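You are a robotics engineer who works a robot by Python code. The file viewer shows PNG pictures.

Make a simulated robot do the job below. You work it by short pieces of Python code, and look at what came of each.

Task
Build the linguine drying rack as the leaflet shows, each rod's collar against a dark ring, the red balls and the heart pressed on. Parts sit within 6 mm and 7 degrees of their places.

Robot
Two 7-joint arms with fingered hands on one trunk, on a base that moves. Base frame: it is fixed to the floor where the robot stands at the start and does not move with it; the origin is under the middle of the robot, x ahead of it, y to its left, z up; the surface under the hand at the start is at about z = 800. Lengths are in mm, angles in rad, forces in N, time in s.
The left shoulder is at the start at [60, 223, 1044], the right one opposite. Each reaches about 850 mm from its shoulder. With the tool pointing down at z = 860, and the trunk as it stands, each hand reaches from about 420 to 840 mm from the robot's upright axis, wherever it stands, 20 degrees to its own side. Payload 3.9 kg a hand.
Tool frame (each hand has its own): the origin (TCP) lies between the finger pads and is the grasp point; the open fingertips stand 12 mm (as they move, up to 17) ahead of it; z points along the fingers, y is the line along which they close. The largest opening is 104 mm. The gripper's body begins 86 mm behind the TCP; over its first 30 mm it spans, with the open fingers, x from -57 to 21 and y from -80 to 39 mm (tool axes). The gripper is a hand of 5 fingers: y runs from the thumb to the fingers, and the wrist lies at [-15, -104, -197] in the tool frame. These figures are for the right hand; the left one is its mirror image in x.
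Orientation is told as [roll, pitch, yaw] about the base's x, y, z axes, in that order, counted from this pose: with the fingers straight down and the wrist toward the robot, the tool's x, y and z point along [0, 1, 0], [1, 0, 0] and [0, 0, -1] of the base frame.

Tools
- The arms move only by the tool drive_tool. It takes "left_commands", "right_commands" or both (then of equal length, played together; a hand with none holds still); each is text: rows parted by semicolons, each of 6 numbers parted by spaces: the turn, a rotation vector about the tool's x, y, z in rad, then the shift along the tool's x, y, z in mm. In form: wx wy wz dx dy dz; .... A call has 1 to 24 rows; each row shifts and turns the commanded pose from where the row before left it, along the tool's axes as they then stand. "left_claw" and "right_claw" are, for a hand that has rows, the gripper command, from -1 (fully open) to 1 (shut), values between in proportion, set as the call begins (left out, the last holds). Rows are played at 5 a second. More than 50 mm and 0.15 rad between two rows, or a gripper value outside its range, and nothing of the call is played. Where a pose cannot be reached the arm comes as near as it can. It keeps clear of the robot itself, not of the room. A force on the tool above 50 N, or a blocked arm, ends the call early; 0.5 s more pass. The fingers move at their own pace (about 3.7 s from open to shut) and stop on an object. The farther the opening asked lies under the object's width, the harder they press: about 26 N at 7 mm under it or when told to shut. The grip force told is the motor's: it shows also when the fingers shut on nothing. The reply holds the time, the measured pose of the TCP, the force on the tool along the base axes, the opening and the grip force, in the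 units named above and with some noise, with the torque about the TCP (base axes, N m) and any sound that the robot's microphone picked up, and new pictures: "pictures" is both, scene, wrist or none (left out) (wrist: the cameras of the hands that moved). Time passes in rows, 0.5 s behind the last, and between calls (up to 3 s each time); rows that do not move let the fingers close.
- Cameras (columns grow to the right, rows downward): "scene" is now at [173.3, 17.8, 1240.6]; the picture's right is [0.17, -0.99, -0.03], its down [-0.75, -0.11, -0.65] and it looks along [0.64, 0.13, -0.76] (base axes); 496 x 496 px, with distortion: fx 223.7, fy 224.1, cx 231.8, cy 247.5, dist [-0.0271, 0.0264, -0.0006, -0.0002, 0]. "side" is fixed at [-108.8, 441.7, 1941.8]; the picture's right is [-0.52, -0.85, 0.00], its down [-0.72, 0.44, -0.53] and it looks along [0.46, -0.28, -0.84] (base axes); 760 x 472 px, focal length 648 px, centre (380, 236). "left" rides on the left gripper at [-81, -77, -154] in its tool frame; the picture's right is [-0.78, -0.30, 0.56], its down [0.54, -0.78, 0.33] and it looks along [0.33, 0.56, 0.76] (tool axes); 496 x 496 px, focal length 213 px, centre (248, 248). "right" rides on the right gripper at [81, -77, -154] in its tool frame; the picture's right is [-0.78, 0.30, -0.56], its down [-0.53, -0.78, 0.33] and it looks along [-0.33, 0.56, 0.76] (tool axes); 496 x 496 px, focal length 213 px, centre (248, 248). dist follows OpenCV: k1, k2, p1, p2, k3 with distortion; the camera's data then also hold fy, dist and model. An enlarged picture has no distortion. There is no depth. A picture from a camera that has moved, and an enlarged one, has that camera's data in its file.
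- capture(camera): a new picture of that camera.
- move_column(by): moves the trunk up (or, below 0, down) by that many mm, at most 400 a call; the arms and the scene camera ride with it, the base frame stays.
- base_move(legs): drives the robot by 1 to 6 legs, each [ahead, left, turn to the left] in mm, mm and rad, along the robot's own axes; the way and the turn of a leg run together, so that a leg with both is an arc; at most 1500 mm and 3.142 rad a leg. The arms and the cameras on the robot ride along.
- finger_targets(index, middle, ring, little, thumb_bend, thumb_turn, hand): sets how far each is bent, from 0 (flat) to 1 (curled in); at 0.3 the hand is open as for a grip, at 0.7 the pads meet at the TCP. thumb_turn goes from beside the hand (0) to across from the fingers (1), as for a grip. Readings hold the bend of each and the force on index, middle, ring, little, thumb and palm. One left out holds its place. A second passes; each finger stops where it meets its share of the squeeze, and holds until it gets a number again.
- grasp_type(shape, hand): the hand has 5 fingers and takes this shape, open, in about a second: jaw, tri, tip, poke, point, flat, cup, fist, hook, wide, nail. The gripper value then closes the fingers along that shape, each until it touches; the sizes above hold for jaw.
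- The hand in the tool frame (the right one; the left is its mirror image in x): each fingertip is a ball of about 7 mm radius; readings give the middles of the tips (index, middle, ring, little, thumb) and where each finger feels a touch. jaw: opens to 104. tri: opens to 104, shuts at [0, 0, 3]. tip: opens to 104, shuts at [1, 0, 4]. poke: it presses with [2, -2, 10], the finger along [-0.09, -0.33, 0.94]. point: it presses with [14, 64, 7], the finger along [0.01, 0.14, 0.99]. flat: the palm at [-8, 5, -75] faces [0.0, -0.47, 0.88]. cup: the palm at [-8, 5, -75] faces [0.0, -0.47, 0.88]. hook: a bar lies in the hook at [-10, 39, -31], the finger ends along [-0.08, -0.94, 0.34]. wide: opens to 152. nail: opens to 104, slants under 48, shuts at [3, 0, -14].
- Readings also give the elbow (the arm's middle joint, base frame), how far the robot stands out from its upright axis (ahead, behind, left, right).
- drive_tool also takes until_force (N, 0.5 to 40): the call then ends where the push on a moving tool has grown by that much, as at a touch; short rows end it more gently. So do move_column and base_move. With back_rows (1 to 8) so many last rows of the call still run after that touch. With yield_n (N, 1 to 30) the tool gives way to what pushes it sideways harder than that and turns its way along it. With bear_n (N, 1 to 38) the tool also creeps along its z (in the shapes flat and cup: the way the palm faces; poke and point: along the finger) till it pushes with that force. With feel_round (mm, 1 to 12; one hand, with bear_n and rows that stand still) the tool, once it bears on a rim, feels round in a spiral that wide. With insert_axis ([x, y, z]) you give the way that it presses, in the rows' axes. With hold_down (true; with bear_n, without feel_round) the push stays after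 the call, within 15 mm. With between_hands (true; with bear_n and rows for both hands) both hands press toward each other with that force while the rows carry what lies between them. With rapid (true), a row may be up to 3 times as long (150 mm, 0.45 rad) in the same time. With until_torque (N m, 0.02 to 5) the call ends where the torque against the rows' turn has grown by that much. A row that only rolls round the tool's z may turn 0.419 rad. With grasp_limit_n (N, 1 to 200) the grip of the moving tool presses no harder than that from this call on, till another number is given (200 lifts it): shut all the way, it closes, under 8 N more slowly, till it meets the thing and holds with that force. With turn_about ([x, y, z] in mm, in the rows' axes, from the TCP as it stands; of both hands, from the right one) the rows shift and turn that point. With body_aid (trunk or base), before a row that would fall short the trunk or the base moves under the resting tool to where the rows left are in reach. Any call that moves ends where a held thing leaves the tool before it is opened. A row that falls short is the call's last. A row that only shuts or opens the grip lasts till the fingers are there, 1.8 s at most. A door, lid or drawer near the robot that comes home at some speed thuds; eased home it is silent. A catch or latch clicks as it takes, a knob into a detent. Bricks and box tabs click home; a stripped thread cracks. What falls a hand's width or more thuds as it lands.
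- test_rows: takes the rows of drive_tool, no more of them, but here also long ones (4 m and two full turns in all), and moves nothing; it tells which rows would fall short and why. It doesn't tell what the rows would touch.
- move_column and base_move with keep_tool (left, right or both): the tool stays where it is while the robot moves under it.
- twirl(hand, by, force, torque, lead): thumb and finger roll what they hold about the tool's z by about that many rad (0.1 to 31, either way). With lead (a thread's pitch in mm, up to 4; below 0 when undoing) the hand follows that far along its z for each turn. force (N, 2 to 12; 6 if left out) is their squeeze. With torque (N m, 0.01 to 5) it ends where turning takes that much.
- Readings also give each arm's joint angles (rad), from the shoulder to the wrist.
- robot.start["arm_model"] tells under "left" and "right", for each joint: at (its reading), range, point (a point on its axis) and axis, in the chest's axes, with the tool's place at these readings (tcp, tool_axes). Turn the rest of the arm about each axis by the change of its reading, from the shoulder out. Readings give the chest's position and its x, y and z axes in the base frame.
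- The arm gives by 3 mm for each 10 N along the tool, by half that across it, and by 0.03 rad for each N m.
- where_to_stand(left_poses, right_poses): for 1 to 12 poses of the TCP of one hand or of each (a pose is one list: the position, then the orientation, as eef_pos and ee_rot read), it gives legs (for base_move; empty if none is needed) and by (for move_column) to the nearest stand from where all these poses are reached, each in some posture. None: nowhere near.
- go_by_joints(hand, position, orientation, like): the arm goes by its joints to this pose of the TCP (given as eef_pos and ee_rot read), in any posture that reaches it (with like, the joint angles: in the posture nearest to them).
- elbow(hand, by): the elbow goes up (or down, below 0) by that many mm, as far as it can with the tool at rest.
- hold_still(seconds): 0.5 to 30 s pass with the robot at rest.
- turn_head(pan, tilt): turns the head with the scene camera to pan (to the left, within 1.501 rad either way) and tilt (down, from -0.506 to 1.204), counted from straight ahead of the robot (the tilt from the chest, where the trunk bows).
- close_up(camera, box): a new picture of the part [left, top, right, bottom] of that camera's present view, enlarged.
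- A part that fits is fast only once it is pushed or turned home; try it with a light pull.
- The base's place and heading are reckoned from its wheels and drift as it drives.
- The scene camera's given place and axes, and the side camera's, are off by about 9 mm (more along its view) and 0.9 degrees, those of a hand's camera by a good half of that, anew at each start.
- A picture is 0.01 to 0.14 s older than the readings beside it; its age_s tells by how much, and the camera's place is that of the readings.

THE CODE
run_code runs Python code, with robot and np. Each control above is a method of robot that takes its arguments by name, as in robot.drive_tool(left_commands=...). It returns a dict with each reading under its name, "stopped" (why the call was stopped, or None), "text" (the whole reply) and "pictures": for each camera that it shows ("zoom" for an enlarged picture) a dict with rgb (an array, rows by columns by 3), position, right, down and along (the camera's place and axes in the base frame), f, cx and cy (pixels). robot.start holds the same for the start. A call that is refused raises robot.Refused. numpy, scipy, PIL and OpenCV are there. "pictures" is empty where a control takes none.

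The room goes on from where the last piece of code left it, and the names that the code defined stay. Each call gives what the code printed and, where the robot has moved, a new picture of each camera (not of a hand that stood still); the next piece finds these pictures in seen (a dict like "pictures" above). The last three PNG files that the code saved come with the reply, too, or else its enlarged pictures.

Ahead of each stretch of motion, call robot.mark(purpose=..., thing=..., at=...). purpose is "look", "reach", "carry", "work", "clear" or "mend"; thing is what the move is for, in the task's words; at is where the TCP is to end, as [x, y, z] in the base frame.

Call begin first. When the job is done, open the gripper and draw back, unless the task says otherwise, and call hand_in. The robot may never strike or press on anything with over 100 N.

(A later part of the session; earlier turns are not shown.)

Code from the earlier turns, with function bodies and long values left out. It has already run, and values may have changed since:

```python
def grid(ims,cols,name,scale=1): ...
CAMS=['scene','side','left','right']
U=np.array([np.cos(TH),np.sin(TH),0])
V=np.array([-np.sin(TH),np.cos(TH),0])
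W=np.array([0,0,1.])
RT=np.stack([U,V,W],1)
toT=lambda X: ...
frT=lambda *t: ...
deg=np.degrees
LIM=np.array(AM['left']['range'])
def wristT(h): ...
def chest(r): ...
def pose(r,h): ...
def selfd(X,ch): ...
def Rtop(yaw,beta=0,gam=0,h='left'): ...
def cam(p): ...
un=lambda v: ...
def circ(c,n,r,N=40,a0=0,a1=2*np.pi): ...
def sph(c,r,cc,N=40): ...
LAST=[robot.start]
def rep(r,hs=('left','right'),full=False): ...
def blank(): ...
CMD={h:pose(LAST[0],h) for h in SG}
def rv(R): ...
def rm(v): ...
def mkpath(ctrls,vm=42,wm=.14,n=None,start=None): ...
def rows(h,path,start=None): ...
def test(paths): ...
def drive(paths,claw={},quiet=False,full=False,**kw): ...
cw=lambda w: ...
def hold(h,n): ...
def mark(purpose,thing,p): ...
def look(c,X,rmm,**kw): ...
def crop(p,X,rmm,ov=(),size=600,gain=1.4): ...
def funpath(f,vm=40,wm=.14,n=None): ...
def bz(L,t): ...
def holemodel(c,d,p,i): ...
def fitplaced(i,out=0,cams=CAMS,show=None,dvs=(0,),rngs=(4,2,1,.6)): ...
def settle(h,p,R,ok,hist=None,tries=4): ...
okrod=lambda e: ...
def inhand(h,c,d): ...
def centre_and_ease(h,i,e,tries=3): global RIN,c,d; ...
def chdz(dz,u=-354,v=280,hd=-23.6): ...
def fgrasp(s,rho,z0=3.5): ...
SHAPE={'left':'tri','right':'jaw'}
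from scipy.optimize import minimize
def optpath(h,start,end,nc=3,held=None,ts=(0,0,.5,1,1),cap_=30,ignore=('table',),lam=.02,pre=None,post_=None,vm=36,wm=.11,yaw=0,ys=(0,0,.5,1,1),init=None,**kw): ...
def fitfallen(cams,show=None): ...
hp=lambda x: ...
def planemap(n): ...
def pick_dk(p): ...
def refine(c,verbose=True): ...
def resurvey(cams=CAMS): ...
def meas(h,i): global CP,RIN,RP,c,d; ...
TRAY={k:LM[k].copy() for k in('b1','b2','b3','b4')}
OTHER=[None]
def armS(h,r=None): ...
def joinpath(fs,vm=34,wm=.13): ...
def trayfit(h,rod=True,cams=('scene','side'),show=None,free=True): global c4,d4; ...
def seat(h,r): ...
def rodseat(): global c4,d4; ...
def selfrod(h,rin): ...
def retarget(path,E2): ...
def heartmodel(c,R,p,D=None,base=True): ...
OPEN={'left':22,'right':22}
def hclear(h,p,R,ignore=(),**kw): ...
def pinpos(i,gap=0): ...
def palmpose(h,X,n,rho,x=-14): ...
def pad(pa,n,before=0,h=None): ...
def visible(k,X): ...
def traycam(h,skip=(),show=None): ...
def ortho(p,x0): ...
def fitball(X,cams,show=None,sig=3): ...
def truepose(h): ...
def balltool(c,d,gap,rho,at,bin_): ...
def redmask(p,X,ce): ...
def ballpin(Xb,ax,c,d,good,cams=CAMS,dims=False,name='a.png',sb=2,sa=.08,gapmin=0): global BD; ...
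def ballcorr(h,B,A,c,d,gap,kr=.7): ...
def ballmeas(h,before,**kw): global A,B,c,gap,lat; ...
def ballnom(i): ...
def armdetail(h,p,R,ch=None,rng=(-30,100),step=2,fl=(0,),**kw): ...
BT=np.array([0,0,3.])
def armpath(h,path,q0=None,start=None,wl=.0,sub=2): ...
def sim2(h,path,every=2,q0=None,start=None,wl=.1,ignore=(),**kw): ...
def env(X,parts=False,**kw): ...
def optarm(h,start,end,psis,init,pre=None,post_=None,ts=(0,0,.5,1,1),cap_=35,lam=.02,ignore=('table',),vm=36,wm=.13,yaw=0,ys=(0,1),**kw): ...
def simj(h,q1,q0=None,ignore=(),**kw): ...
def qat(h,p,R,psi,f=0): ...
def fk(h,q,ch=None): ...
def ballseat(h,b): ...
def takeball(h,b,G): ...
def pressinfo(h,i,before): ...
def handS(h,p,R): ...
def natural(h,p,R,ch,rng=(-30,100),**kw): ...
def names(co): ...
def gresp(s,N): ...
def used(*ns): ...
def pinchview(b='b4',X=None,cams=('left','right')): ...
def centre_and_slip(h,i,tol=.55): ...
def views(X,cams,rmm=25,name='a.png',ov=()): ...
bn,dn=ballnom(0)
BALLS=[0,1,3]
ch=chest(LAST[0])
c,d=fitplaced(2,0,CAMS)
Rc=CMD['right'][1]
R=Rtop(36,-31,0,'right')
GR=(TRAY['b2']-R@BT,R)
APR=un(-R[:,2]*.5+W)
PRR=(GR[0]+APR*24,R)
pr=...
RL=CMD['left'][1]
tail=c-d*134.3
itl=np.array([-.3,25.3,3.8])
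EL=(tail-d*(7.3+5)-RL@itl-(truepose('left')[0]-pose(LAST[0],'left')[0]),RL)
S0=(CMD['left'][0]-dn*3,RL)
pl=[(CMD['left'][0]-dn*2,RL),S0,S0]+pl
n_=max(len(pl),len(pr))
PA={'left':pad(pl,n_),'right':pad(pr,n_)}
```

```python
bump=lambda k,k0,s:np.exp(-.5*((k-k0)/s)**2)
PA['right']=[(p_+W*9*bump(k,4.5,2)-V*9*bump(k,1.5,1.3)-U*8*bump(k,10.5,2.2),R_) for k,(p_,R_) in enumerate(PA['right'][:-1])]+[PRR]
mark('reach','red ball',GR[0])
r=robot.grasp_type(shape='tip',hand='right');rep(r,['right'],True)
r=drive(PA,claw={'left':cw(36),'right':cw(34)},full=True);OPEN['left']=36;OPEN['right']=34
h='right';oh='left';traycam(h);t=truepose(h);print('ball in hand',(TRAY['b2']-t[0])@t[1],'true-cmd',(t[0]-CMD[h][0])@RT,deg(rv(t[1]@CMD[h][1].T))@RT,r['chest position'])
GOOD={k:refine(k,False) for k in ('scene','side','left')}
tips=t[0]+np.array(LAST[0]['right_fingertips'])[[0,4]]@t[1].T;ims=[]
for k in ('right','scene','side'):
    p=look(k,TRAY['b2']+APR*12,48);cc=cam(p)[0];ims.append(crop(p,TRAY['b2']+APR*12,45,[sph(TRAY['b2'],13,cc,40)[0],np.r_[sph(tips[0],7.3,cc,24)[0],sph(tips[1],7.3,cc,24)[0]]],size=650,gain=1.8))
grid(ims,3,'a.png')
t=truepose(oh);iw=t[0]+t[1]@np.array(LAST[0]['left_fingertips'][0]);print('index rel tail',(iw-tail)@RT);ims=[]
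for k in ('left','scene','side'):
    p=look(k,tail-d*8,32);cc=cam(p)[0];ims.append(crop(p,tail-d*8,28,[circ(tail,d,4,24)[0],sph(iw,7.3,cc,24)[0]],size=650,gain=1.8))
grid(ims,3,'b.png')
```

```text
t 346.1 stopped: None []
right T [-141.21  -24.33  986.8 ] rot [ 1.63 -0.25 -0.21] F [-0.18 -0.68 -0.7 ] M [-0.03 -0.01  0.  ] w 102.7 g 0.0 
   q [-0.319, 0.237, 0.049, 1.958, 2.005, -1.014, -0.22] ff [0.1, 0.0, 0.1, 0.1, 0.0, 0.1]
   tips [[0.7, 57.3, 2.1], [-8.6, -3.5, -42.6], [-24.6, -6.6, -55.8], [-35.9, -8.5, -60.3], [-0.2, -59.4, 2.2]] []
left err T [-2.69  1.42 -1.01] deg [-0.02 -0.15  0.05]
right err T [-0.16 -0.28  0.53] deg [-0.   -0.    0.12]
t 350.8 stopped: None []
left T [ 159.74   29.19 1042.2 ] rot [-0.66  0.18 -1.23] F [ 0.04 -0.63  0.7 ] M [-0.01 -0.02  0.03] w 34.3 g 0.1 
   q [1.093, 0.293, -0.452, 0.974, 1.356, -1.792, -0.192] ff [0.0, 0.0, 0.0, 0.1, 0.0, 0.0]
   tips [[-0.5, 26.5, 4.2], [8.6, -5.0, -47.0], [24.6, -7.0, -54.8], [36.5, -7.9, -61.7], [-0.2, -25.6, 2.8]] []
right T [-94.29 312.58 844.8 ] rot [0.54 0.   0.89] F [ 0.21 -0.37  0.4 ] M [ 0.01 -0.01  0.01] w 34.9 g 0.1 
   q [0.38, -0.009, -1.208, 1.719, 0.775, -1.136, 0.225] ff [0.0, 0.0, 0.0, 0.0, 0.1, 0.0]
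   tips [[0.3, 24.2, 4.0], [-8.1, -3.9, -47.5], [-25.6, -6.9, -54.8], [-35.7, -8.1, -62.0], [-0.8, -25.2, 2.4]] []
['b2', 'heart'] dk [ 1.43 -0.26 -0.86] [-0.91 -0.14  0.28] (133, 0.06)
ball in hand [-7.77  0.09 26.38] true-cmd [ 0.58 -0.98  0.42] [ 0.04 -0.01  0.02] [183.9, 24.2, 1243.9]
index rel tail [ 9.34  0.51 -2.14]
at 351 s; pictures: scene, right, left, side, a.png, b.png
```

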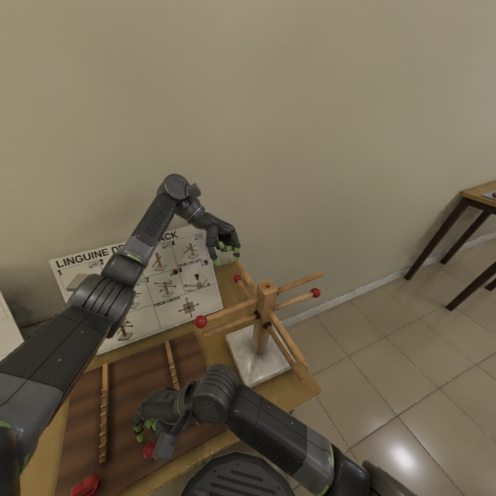

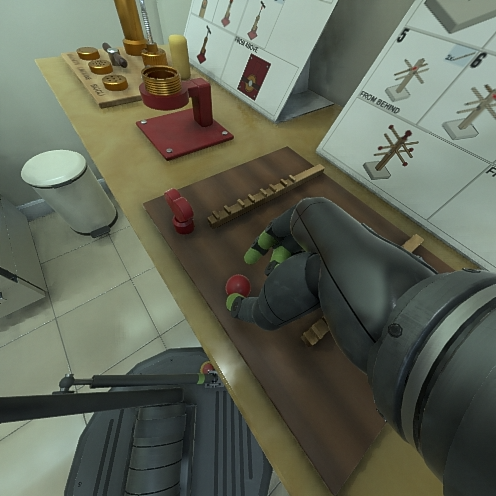

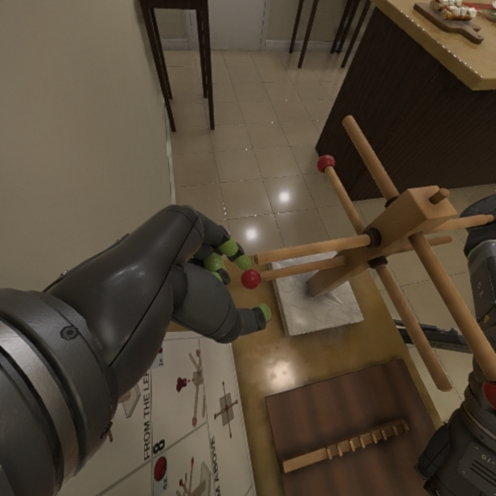

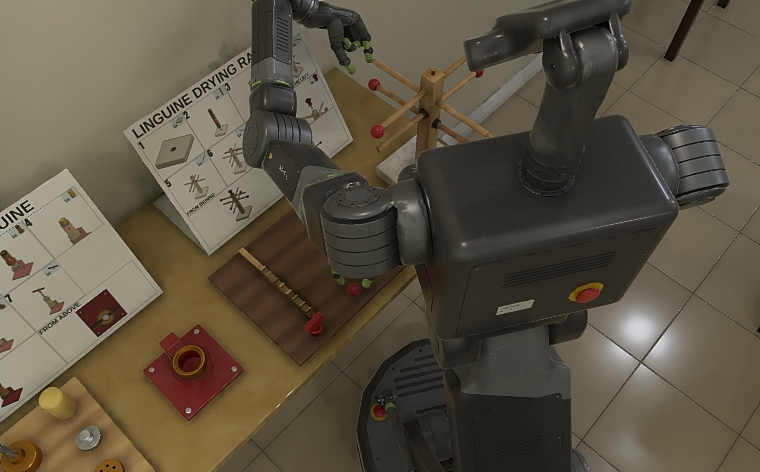

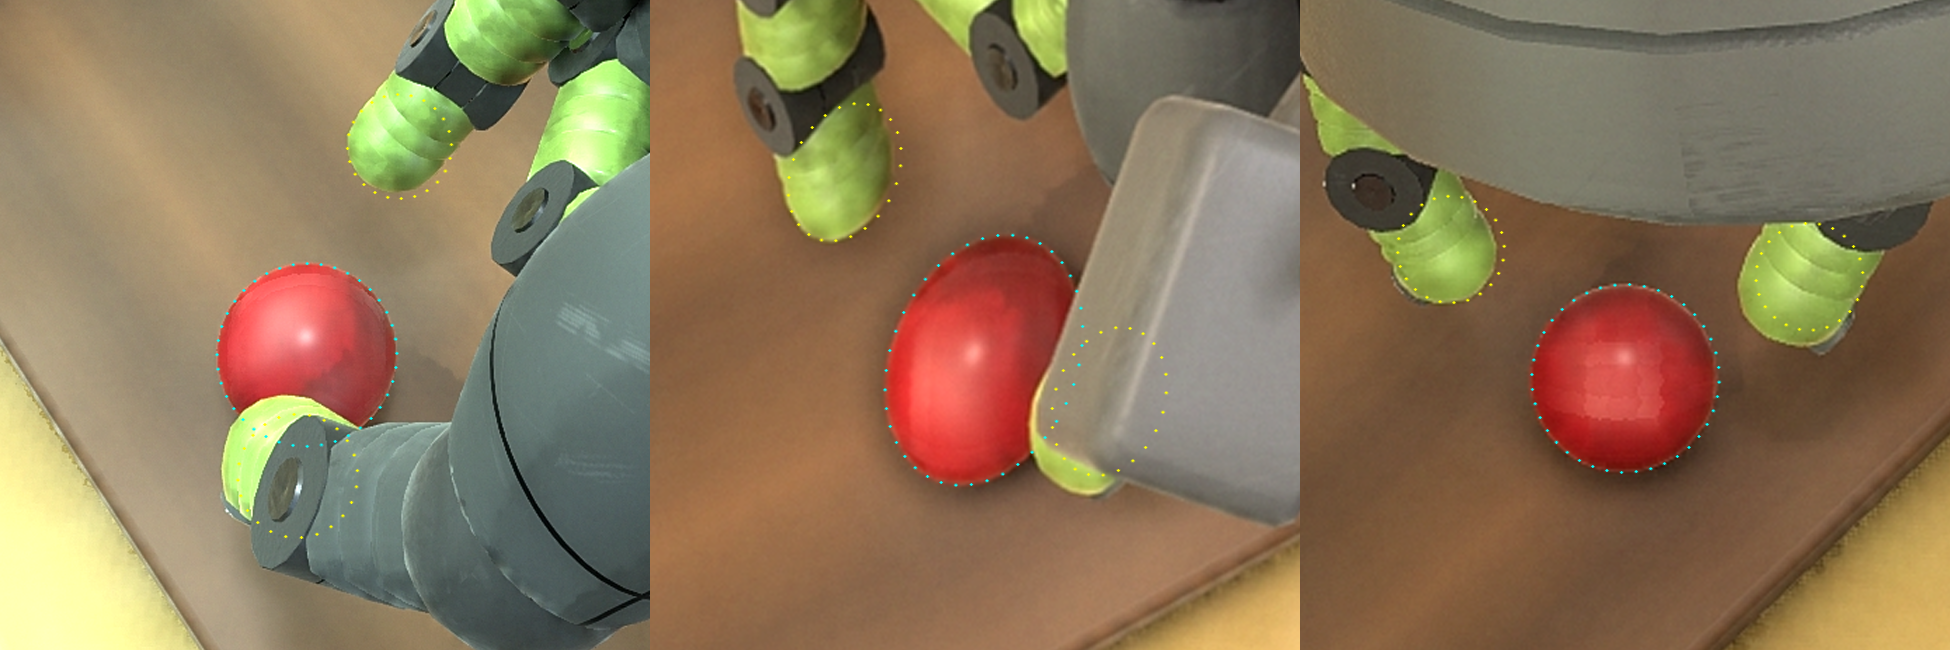

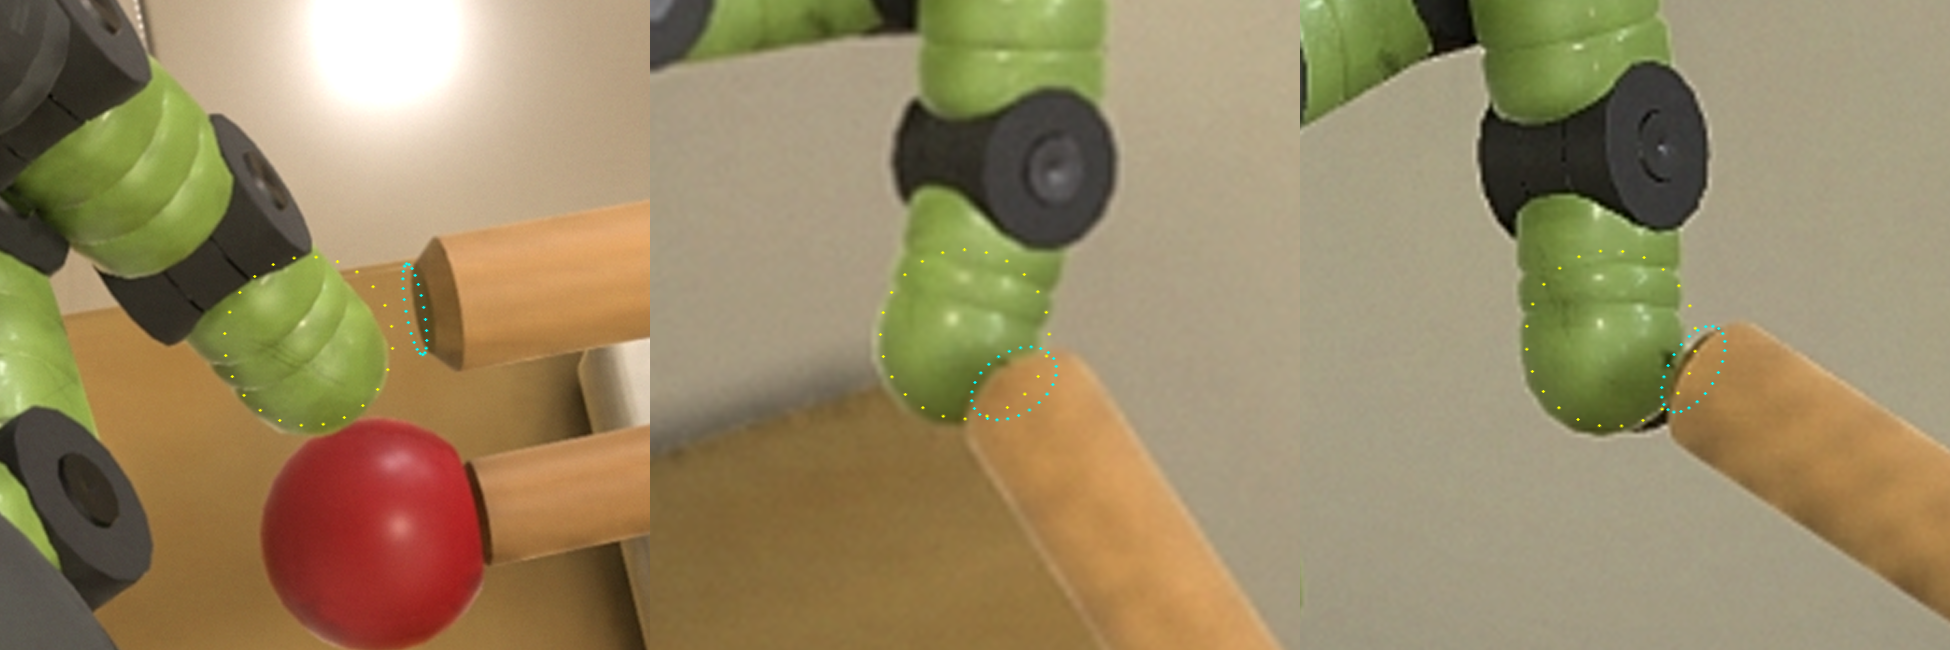

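```python
BTP=np.array([.4,.3,3.4]);R=GR[1];traycam(h);res0=truepose(h)[0]-CMD[h][0];tgt=TRAY['b2']-R@BTP-res0*.7
pa=mkpath({h:[(tgt+APR*12,R),(tgt,R)],oh:[(CMD[oh][0]+RT@np.array([-1.2,-1,3.0]),CMD[oh][1])]},n=5)
r=drive(pa,full=True)
traycam(h);t=truepose(h);a=(TRAY['b2']-t[0])@t[1];print('in hand',a)
if np.linalg.norm((a-BTP)[[0,2]])<1.5 and abs(a[1])<2.5:
    r=drive({h:hold(h,3)},claw={h:1},grasp_limit_n=7,full=True);print(seat(h,r))
GOOD={k:refine(k,False) for k in ('scene','side','left')}
views(TRAY['b2'],('right','scene','side'),35);views(tail-d*5,('left','scene','side'),25,'b.png')
```

```text
['b2', 'heart'] dk [ 1.43 -0.26 -0.88] [-0.9  -0.12  0.32] (132, 0.06)
right err T [0.91 0.09 0.92] deg [-0.   -0.    0.12]
left err T [-1.06  0.54 -0.31] deg [-0.02 -0.15  0.05]
t 352.2 stopped: None []
right T [-96.03 316.47 821.4 ] rot [0.54 0.   0.89] F [ 0.07 -0.12 -0.2 ] M [-0.02  0.01  0.01] w 34.9 g 0.1 
   q [0.358, -0.005, -1.223, 1.662, 0.771, -1.08, 0.182] ff [0.1, 0.1, 0.0, 0.0, 0.0, 0.1]
   tips [[0.3, 24.2, 4.0], [-8.1, -3.9, -47.5], [-25.6, -6.9, -54.8], [-35.7, -8.1, -62.0], [-0.8, -25.2, 2.4]] []
left T [ 160.17   27.32 1045.9 ] rot [-0.66  0.18 -1.23] F [ 0.58 -0.16  1.  ] M [0.03 0.   0.02] w 34.3 g 0.2 
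   q [1.1, 0.29, -0.452, 0.974, 1.356, -1.796, -0.187] ff [0.0, 0.1, 0.1, 0.0, 0.1, 0.0]
   tips [[-0.5, 26.5, 4.2], [8.6, -5.0, -47.0], [24.6, -7.0, -54.8], [36.5, -7.9, -61.7], [-0.2, -25.6, 2.8]] []
['b2', 'heart'] dk [ 2.01  0.06 -1.24] [-0.39 -0.77 -0.68] (138, 0.05)
in hand [ 1.16 -0.1   4.03]
right err T [0.97 0.28 1.12] deg [-0.   -0.    0.12]
t 354.2 stopped: None []
right T [-95.98 316.67 821.6 ] rot [0.54 0.   0.89] F [-0.15 -0.17 -0.8 ] M [ 0.03 -0.01 -0.01] w 24.4 g 6.9 
   q [0.358, -0.005, -1.223, 1.662, 0.771, -1.08, 0.182] ff [5.4, 0.0, 0.1, 0.0, 5.3, 0.1]
   tips [[-0.2, 18.1, 2.5], [-8.8, -4.2, -56.5], [-25.1, -5.9, -64.0], [-36.0, -6.4, -69.3], [-0.5, -17.3, 2.9]] [('right_touch', [[-0.5, 13.3, 2.6], None, None, None, [1.3, -11.5, 2.8]])]
([0.1, None, -0.1], [2.6, None, 2.8])
at 354 s; pictures: scene, right, left, side, a.png, b.png
```

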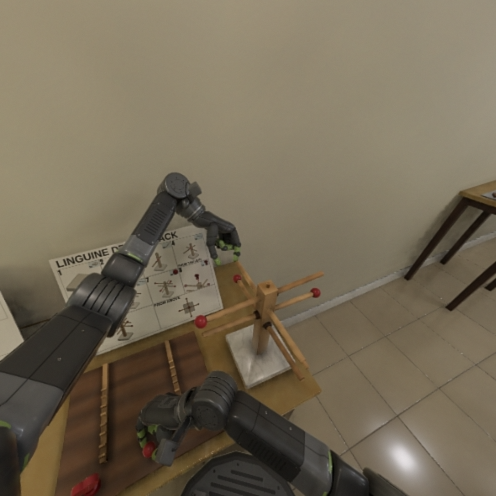

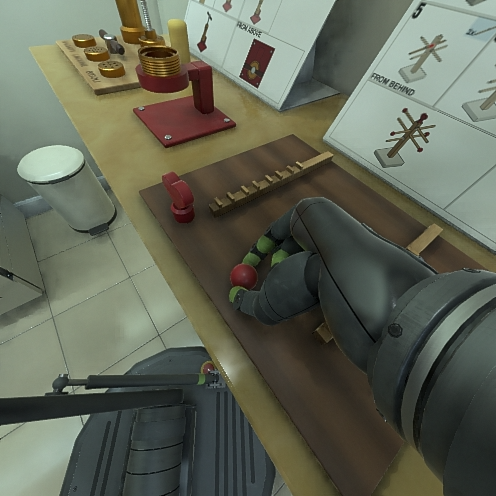

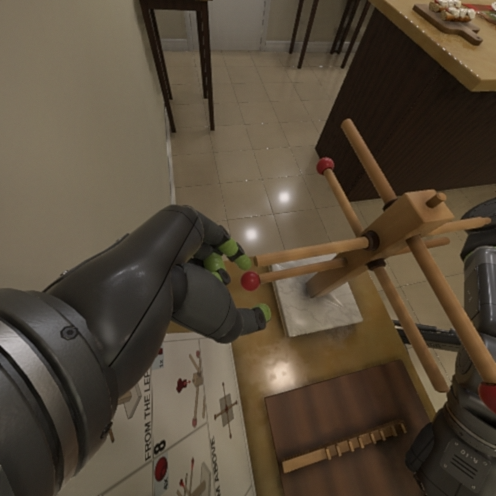

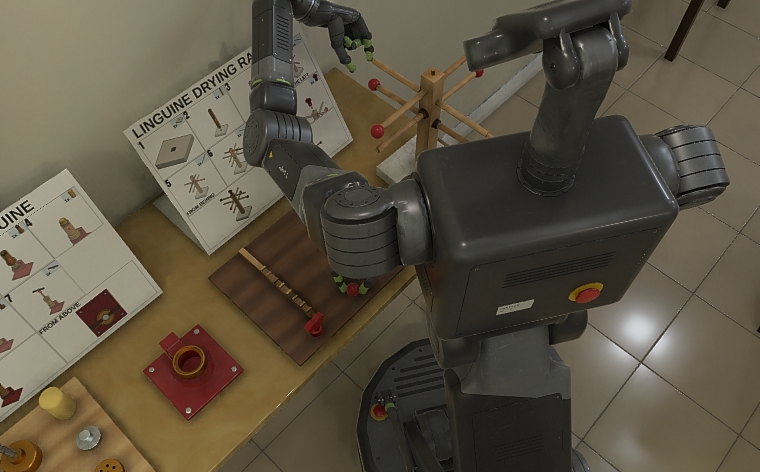

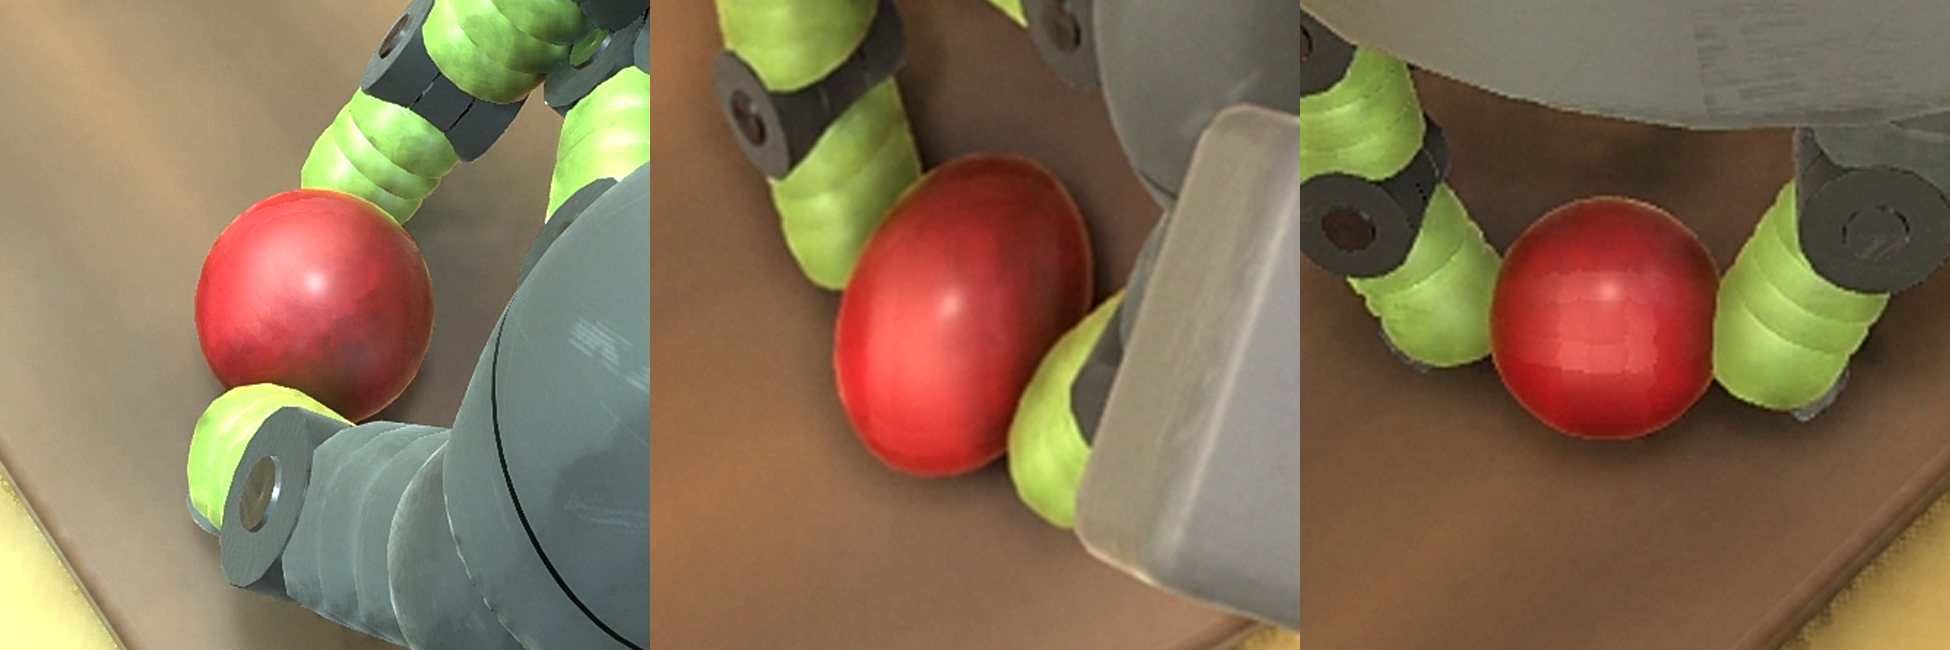

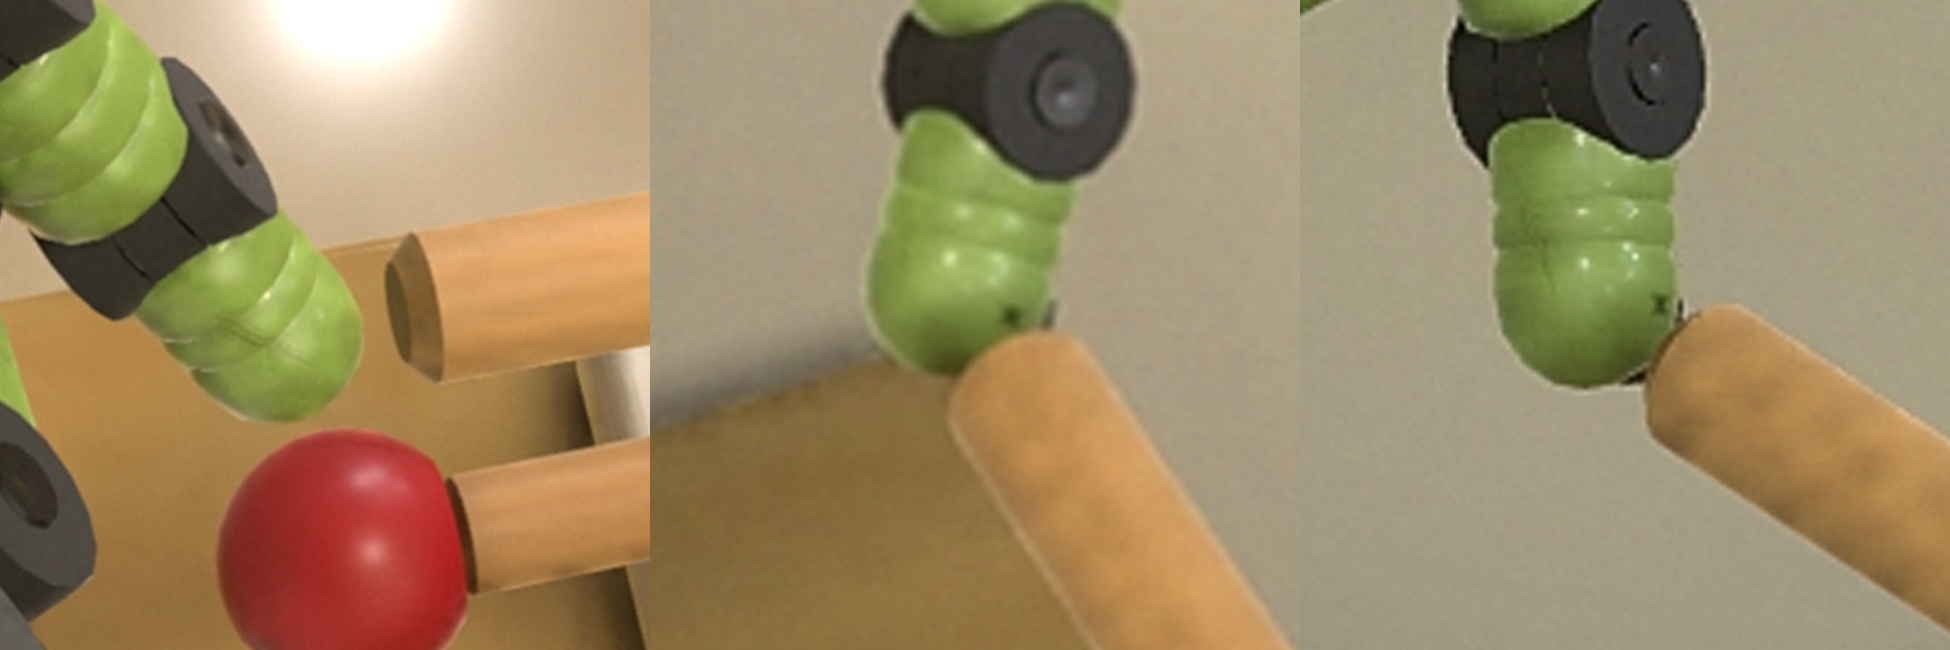

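```python
AT=pose(LAST[0],h)[1].T@-W;BIN=np.array([.6,.7,3.3]);OPEN[h]=20;B2=TRAY.pop('b2');OTHER[0]=armS('left')
for rho in (60,70,80,90):
    E=balltool(c,d,12,rho,AT,BIN);print(rho,hclear(h,*E,ignore=('rod3',),balls=BALLS),natural(h,*E,chest(LAST[0]),rng=(0,60),balls=BALLS)[0],np.linalg.norm(deg(rv(E[1]@CMD[h][1].T))),toT(E[0]+E[1]@wristT(h)),toT(E[0]+E[1]@[81,-77,-154]))
E=balltool(c,d,12,70,AT,BIN)
path=optarm(h,CMD[h],E,[25,25,30,25,20],[frT(np.array(x,float)) for x in [(-170,240,1000),(-190,100,1110)]],pre=APR*55-U*10,post_=d*35+W*15+V*15,balls=BALLS,ts=(0,0,.4,1,1),cap_=32,lam=.03)
print(len(path));sim2(h,path,wl=.3,balls=BALLS,ignore=('table',),every=1)
```

```text
60 (np.float64(39.837368804325195), 'rod1') (50, 10, array([-0.29,  0.05,  0.27,  2.18,  2.  , -1.46, -1.72])) 90.06440250139141 [-331.97 -158.93 1005.38] [-346.15  -54.97  976.76]
70 (np.float64(38.0161582968325), 'rod1') (59, 15, array([-0.34,  0.11,  0.19,  2.12,  2.15, -1.34, -1.76])) 90.9353024889928 [-332.13 -150.93  979.22] [-346.35  -43.59  969.13]
80 (np.float64(36.733701495735325), 'rod1') (66, 20, array([-0.39,  0.18,  0.1 ,  2.07,  2.32, -1.23, -1.82])) 92.64839414495908 [-332.35 -138.52  954.85] [-346.56  -31.05  963.59]
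90 (np.float64(36.07230800761782), 'rod1') (63, 15, array([-0.41,  0.11,  0.09,  2.03,  2.38, -1.23, -1.78])) 95.15590480653906 [-332.65 -122.06  933.  ] [-346.79  -17.75  960.31]
ctrl [[-139.0, 135.0, 965.0], [-13.0, 228.0, 1048.0]]
16
0 [-99. 310. 836.] [ 0.38  0.01 -1.22  1.71  0.78 -1.1   0.21] psi 25 jm 0.41 arm rod1 53 self 44 hand rail 20 
1 [-102.  289.  864.] [ 0.39  0.08 -1.19  1.85  0.78 -1.12  0.23] psi 27 jm 0.48 arm rod1 45 self 49 hand rail 40 
2 [-104.  265.  890.] [ 0.4   0.15 -1.16  1.97  0.78 -1.11  0.23] psi 29 jm 0.54 arm rod3 36 self 48 hand rod3 58 
3 [-104.  242.  916.] [ 0.4   0.23 -1.12  2.09  0.77 -1.07  0.2 ] psi 31 jm 0.43 arm rod3 27 self 46 hand rod3 38 
4 [-103.  220.  940.] [ 0.38  0.31 -1.08  2.18  0.77 -1.    0.15] psi 33 jm 0.33 arm rod3 27 self 42 hand rod3 29 
5 [-103.  202.  960.] [ 0.36  0.39 -1.04  2.25  0.77 -0.91  0.09] psi 35 jm 0.26 arm rod3 30 self 39 hand rod3 30 
6 [-103.  184.  978.] [ 0.33  0.46 -1.    2.31  0.79 -0.79  0.02] psi 38 jm 0.20 arm rod3 37 self 35 hand rod3 37 
7 [-105.  167.  993.] [ 0.31  0.55 -0.98  2.35  0.82 -0.65 -0.07] psi 41 jm 0.16 arm rod3 48 self 32 hand rod3 39 
8 [-109.  149. 1007.] [ 0.29  0.65 -0.98  2.37  0.87 -0.47 -0.17] psi 47 jm 0.14 arm rod3 61 self 29 hand rod3 37 
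9 [-116.  130. 1019.] [ 0.32  0.78 -1.03  2.38  0.96 -0.24 -0.3 ] psi 56 jm 0.13 arm rod3 76 self 27 hand rod3 34 
10 [-125.  109. 1028.] [ 0.47  0.93 -1.24  2.37  0.93  0.07 -0.29] psi 70 jm 0.14 arm rod3 95 self 27 hand rod3 29 
11 [-138.   85. 1036.] [ 0.56  1.04 -1.38  2.35  0.78  0.33 -0.21] psi 82 jm 0.17 arm rod3 118 self 28 hand rod3 27 
12 [-154.   56. 1042.] [ 0.58  1.13 -1.44  2.3   0.66  0.57 -0.16] psi 92 jm 0.22 arm rod3 146 self 40 hand rod3 21 
13 [-170.   25. 1043.] [ 0.55  1.2  -1.44  2.22  0.57  0.79 -0.12] psi 99 jm 0.29 arm rod1 173 self 63 hand rod3 19 
14 [-177.    3. 1041.] [ 0.55  1.22 -1.45  2.16  0.53  0.91 -0.1 ] psi 103 jm 0.35 arm rod1 188 self 82 hand rod3 19 
15 [-173.   -5. 1038.] [ 0.56  1.21 -1.44  2.12  0.53  0.95 -0.09] psi 103 jm 0.39 arm rod1 189 self 90 hand rod3 16
at 354 s; pictures: none, as the robot has not moved
```

```python
def optjoint(h,start,end,psi1,pre,post_,nc=2,cap_=30,lam=.02,lq=150,ignore=('table',),vm=34,wm=.12,init=None,held=None,**kw):
    ch=chest(LAST[0]);q0=armpath(h,[start])[0];psi0=deg(q0[4]);q0=q0[0]
    def near(p,R,psi,ref): return min((qat(h,p,R,psi,f) for f in(0,1)),key=lambda q:abs(q[5]-ref[5]))
    A_=[q0,near(start[0]+pre,start[1],psi0,q0)];B_=[near(end[0]+post_,end[1],psi1,q0),near(*end,psi1,q0)]
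    x0=np.array(init if init is not None else [A_[1]+(B_[0]-A_[1])*(k+1)/(nc+1) for k in range(nc)]);tt=np.linspace(0,1,16);Bm=np.array([bz(list(np.eye(4+len(x0))),t) for t in tt])
    X0,rr=handS(h,np.zeros(3),np.eye(3))
    if held is not None: X0=np.r_[X0,held[0]];rr=np.r_[rr,held[1]]
    rr=np.r_[rr,np.full(7,45)];t7=np.linspace(0,1,7)[:,None]
    def cost(x):
        Q=Bm@np.array(A_+list(x.reshape(-1,7))+B_);X=[];P=[]
        for q in Q:
            p,R,pts=fk(h,q,ch);P.append(p);X.append(np.r_[p+X0@R.T,pts[3]+(p+R@wristT(h)-pts[3])*t7])
        X=np.array(X);D=env(X,parts=True,**kw);D['self']=selfd(X,ch)-15;jm=np.minimum(Q-LIM[:,0],LIM[:,1]-Q)
        return sum((np.maximum(cap_-(v-rr).min(1),0)**2).sum() for k,v in D.items() if k not in ignore)/8+lam*(np.diff(P,axis=0)**2).sum()*.5+lq*(np.diff(Q,axis=0)**2).sum()+((np.maximum(.2-jm,0)*150)**2).sum()/16
    x=minimize(cost,x0.ravel(),method='L-BFGS-B',options=dict(eps=1e-4,maxiter=30)).x.reshape(-1,7);C=A_+list(x)+B_
    f=lambda t:fk(h,bz(C,t),ch)[:2];a,b=f(0),f(1);ea,eb=start[0]-a[0],end[0]-b[0];ra,rb=rv(start[1]@a[1].T),rv(end[1]@b[1].T);print('fk err',ea,eb)
    def g(t): p,R=f(t);return p+ea*(1-t)+eb*t,rm(ra*(1-t)+rb*t)@R
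    return funpath(g,vm=vm,wm=wm)
path=optjoint(h,CMD[h],E,18,APR*55-U*5,d*30+W*12+V*12,balls=BALLS)
print(len(path));sim2(h,path,wl=.3,balls=BALLS,ignore=('table',),every=1)
```

```text
fk err [-0.94 -0.46 -0.91] [-0.49 -0.17 -0.76]
20
0 [-98. 313. 837.] [ 0.37  0.01 -1.21  1.71  0.79 -1.07  0.19] psi 25 jm 0.42 arm rod1 54 self 42 hand rail 22 
1 [-106.  301.  862.] [ 0.35  0.1  -1.18  1.82  0.86 -1.    0.15] psi 26 jm 0.50 arm rod1 47 self 46 hand rail 35 
2 [-119.  285.  884.] [ 0.31  0.2  -1.14  1.92  0.96 -0.92  0.09] psi 27 jm 0.59 arm rod1 41 self 46 hand rod1 53 
3 [-136.  266.  906.] [ 0.27  0.3  -1.09  2.02  1.08 -0.85  0.01] psi 29 jm 0.50 arm rod1 33 self 44 hand rod1 33 
4 [-153.  245.  925.] [ 0.23  0.4  -1.05  2.09  1.23 -0.79 -0.09] psi 32 jm 0.43 arm rod1 27 self 44 hand rod1 27 
5 [-171.  222.  942.] [ 0.19  0.5  -0.98  2.14  1.43 -0.76 -0.24] psi 36 jm 0.37 arm rod1 32 self 44 hand rod1 32 
6 [-187.  198.  958.] [ 0.14  0.58 -0.9   2.17  1.65 -0.77 -0.46] psi 40 jm 0.35 arm rod1 47 self 45 hand rod1 47 
7 [-199.  174.  972.] [ 0.05  0.62 -0.78  2.18  1.85 -0.83 -0.69] psi 42 jm 0.34 arm rod1 67 self 44 hand rod1 52 
8 [-205.  154.  982.] [-0.03  0.64 -0.66  2.18  1.99 -0.89 -0.89] psi 43 jm 0.34 arm rod1 85 self 46 hand rod3 48 
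9 [-209.  136.  991.] [-0.1   0.64 -0.57  2.17  2.09 -0.94 -1.06] psi 44 jm 0.34 arm rod1 102 self 52 hand rod3 37 
10 [-211.  119.  997.] [-0.17  0.63 -0.47  2.17  2.16 -0.98 -1.2 ] psi 44 jm 0.34 arm rod1 118 self 59 hand rod3 32 
11 [-211.  104. 1003.] [-0.23  0.62 -0.38  2.16  2.22 -1.02 -1.33] psi 44 jm 0.35 arm rod1 132 self 66 hand rod3 28 
12 [-210.   89. 1009.] [-0.28  0.6  -0.31  2.16  2.27 -1.05 -1.45] psi 44 jm 0.35 arm rod1 145 self 71 hand rod3 28 
13 [-208.   74. 1014.] [-0.32  0.57 -0.23  2.16  2.3  -1.08 -1.55] psi 43 jm 0.36 arm rod1 157 self 75 hand rod3 32 
14 [-205.   59. 1019.] [-0.35  0.53 -0.16  2.15  2.32 -1.11 -1.64] psi 42 jm 0.36 arm rod1 167 self 77 hand rod3 30 
15 [-200.   44. 1024.] [-0.38  0.48 -0.1   2.15  2.33 -1.13 -1.72] psi 40 jm 0.36 arm rod1 176 self 80 hand rod3 34 
16 [-195.   29. 1030.] [-0.4   0.43 -0.04  2.15  2.34 -1.14 -1.8 ] psi 37 jm 0.36 arm rod1 184 self 81 hand rod3 39 
17 [-187.   12. 1035.] [-0.4   0.38  0.02  2.14  2.33 -1.15 -1.86] psi 34 jm 0.37 arm rod1 189 self 84 hand rod3 32 
18 [-180.    1. 1038.] [-0.39  0.35  0.05  2.14  2.33 -1.15 -1.9 ] psi 32 jm 0.38 arm rod1 191 self 87 hand rod3 23 
19 [-173.   -5. 1038.] [-0.37  0.33  0.05  2.12  2.31 -1.15 -1.91] psi 30 jm 0.39 arm rod1 189 self 90 hand rod3 16
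at 354 s; pictures: none, as the robot has not moved
```

```python
tx=robot.test_rows(right_commands=rows(h,path))['text'];print(tx[:100])
if tx.startswith('every row'):
    mark('carry','red ball',ballnom(2)[0]-E[1]@BIN)
    r=drive({h:path},full=True);print(seat(h,r),toT(pose(r,oh)[0]))
    GOOD={k:refine(k,False) for k in CAMS};print(GOOD)
    t=truepose(h);print('true',toT(t[0]));Xb=t[0]+t[1]@BIN
    B,A,c,gap,lat=ballpin(Xb,t[1]@AT,c,d,GOOD);print('in hand',(B-t[0])@t[1],A@t[1])
```

```text
every row is in reach
right fingertips at the last pose, as now bent (base frame): [[437.0, -146.0, 
right err T [ 0.37 -0.17  0.34] deg [ 0.13 -0.03  0.09]
t 359.5 stopped: None []
right T [-172.82   -5.23 1038.3 ] rot [-1.03 -1.22  1.85] F [ 0.59  0.26 -0.4 ] M [-0.01 -0.01  0.03] w 24.3 g 7.1 
   q [-0.379, 0.422, -0.002, 2.126, 2.395, -1.084, -1.991] ff [5.4, 0.1, 0.0, 0.0, 5.4, 0.0]
   tips [[-0.2, 18.1, 2.5], [-8.4, -3.2, -58.3], [-25.1, -5.6, -65.4], [-37.1, -6.2, -69.2], [-1.0, -17.5, 2.6]] [('right_touch', [[0.0, 13.2, 1.4], None, None, None, [0.8, -11.7, 3.2]])]
([-1.1, None, 0.6], [1.4, None, 3.2]) [ 159.54   25.   1046.5 ]
{'scene': True, 'side': True, 'left': True, 'right': True}
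true [-171.94   -5.76 1037.86]
gap 10.8 mouth off axis [ 0.   -0.17  0.12] tilt [-0.01  0.52  0.87] (291, 0.08) cam shifts [-0.13 -0.08  0.05  0.19 -0.03 -0.09  0.1  -0.03]
in hand [1.24 1.06 2.94] [-0.5  -0.01  0.86]
at 359 s; pictures: scene, right, side, a.png
```

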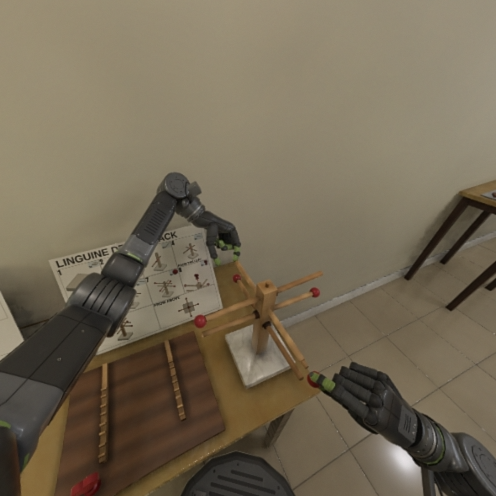

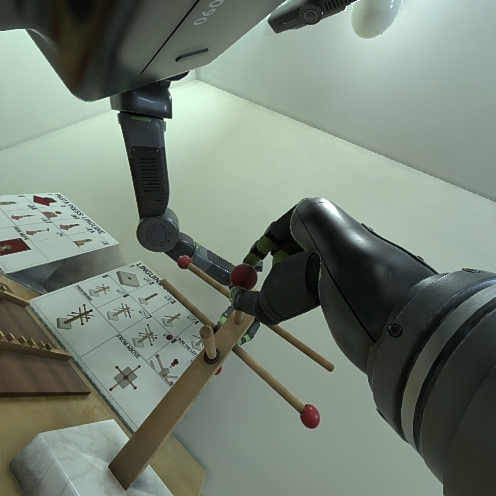

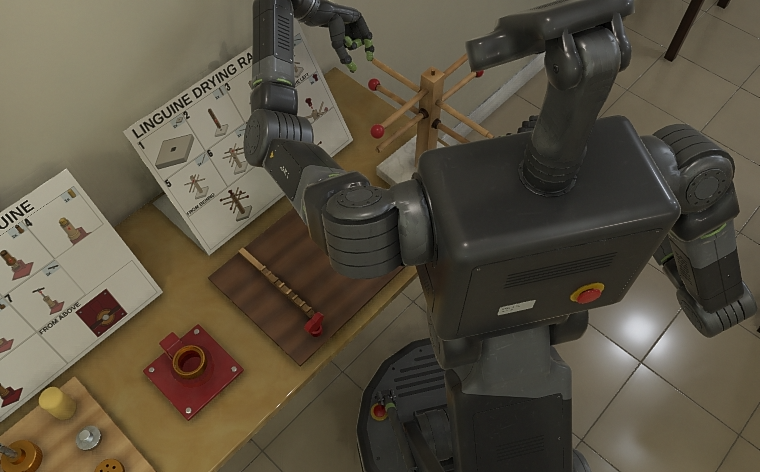

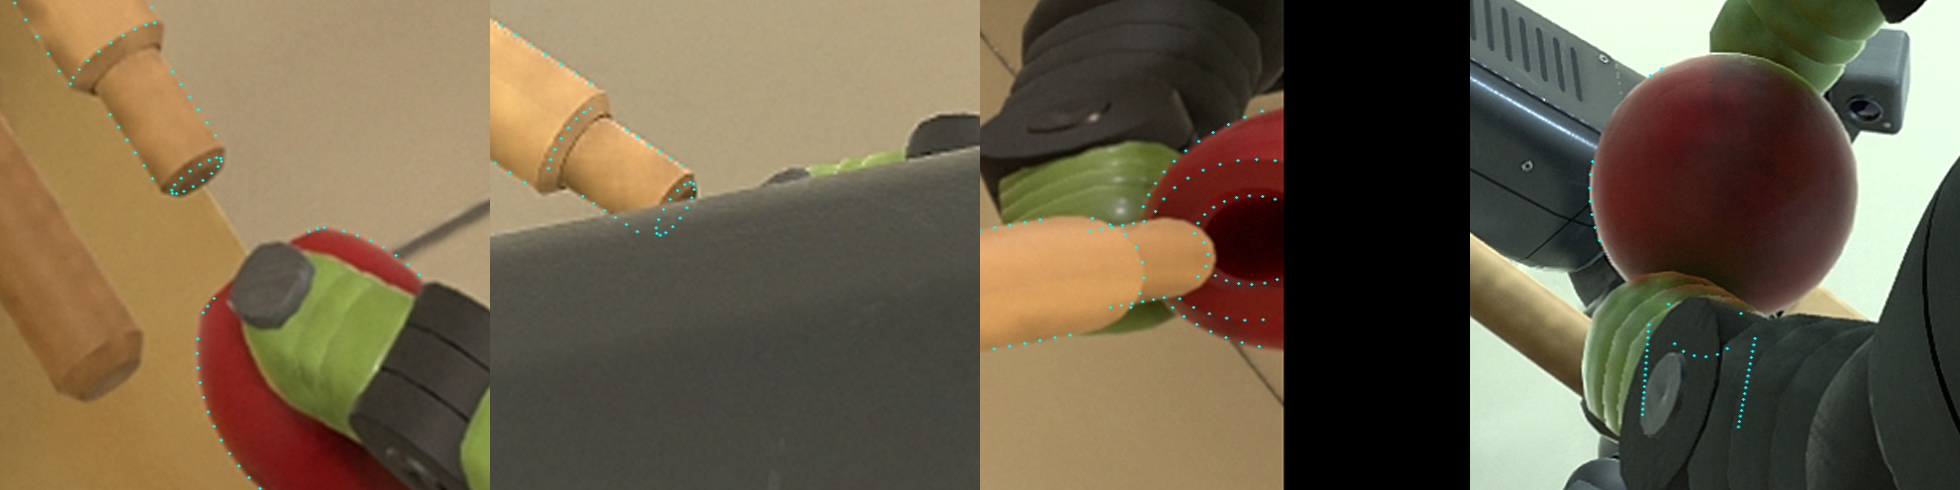

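```python
BC=['scene','left','right']
before=CMD[h];E=ballcorr(h,B,A,c,d,2.0)
r=drive(mkpath({h:[E]},n=3),full=True)
pressinfo(h,2,before)
t=truepose(oh);iw=t[0]+t[1]@(np.array(LAST[0]['left_fingertips'][0])-[0,.6,0]);print('index rel tail',(iw-tail)@RT)
views(tail-d*5,('left','scene','side'),25,'b.png')
```

```text
right err T [-0.15 -0.6   0.54] deg [0.13 0.33 0.3 ]
t 360.5 stopped: None []
right T [-164.52   -5.19 1038.3 ] rot [-1.03 -1.22  1.84] F [ 0.38  0.62 -0.3 ] M [-0.02  0.01  0.  ] w 24.3 g 6.9 
   q [-0.354, 0.41, -0.021, 2.119, 2.375, -1.063, -1.984] ff [5.3, 0.0, 0.0, 0.0, 5.4, 0.0]
   tips [[-0.2, 18.1, 2.5], [-8.4, -3.2, -58.3], [-25.1, -5.6, -65.4], [-37.1, -6.2, -69.2], [-1.0, -17.5, 2.6]] [('right_touch', [[0.0, 13.2, 1.7], None, None, None, [1.0, -12.0, 3.3]])]
gap 1.3 mouth off axis [-0.    0.22  0.07] tilt [-0.    0.09  0.41] (221, 0.09) cam shifts [-0.07  0.05 -0.06 -0.04  0.05 -0.04]
in hand [1.27 1.04 2.82] out 0.5 ([-0.8, None, 0.7], [1.7, None, 3.3])
index rel tail [ 7.92 -0.84  2.17]
at 361 s; pictures: scene, right, side, a.png, b.png
```

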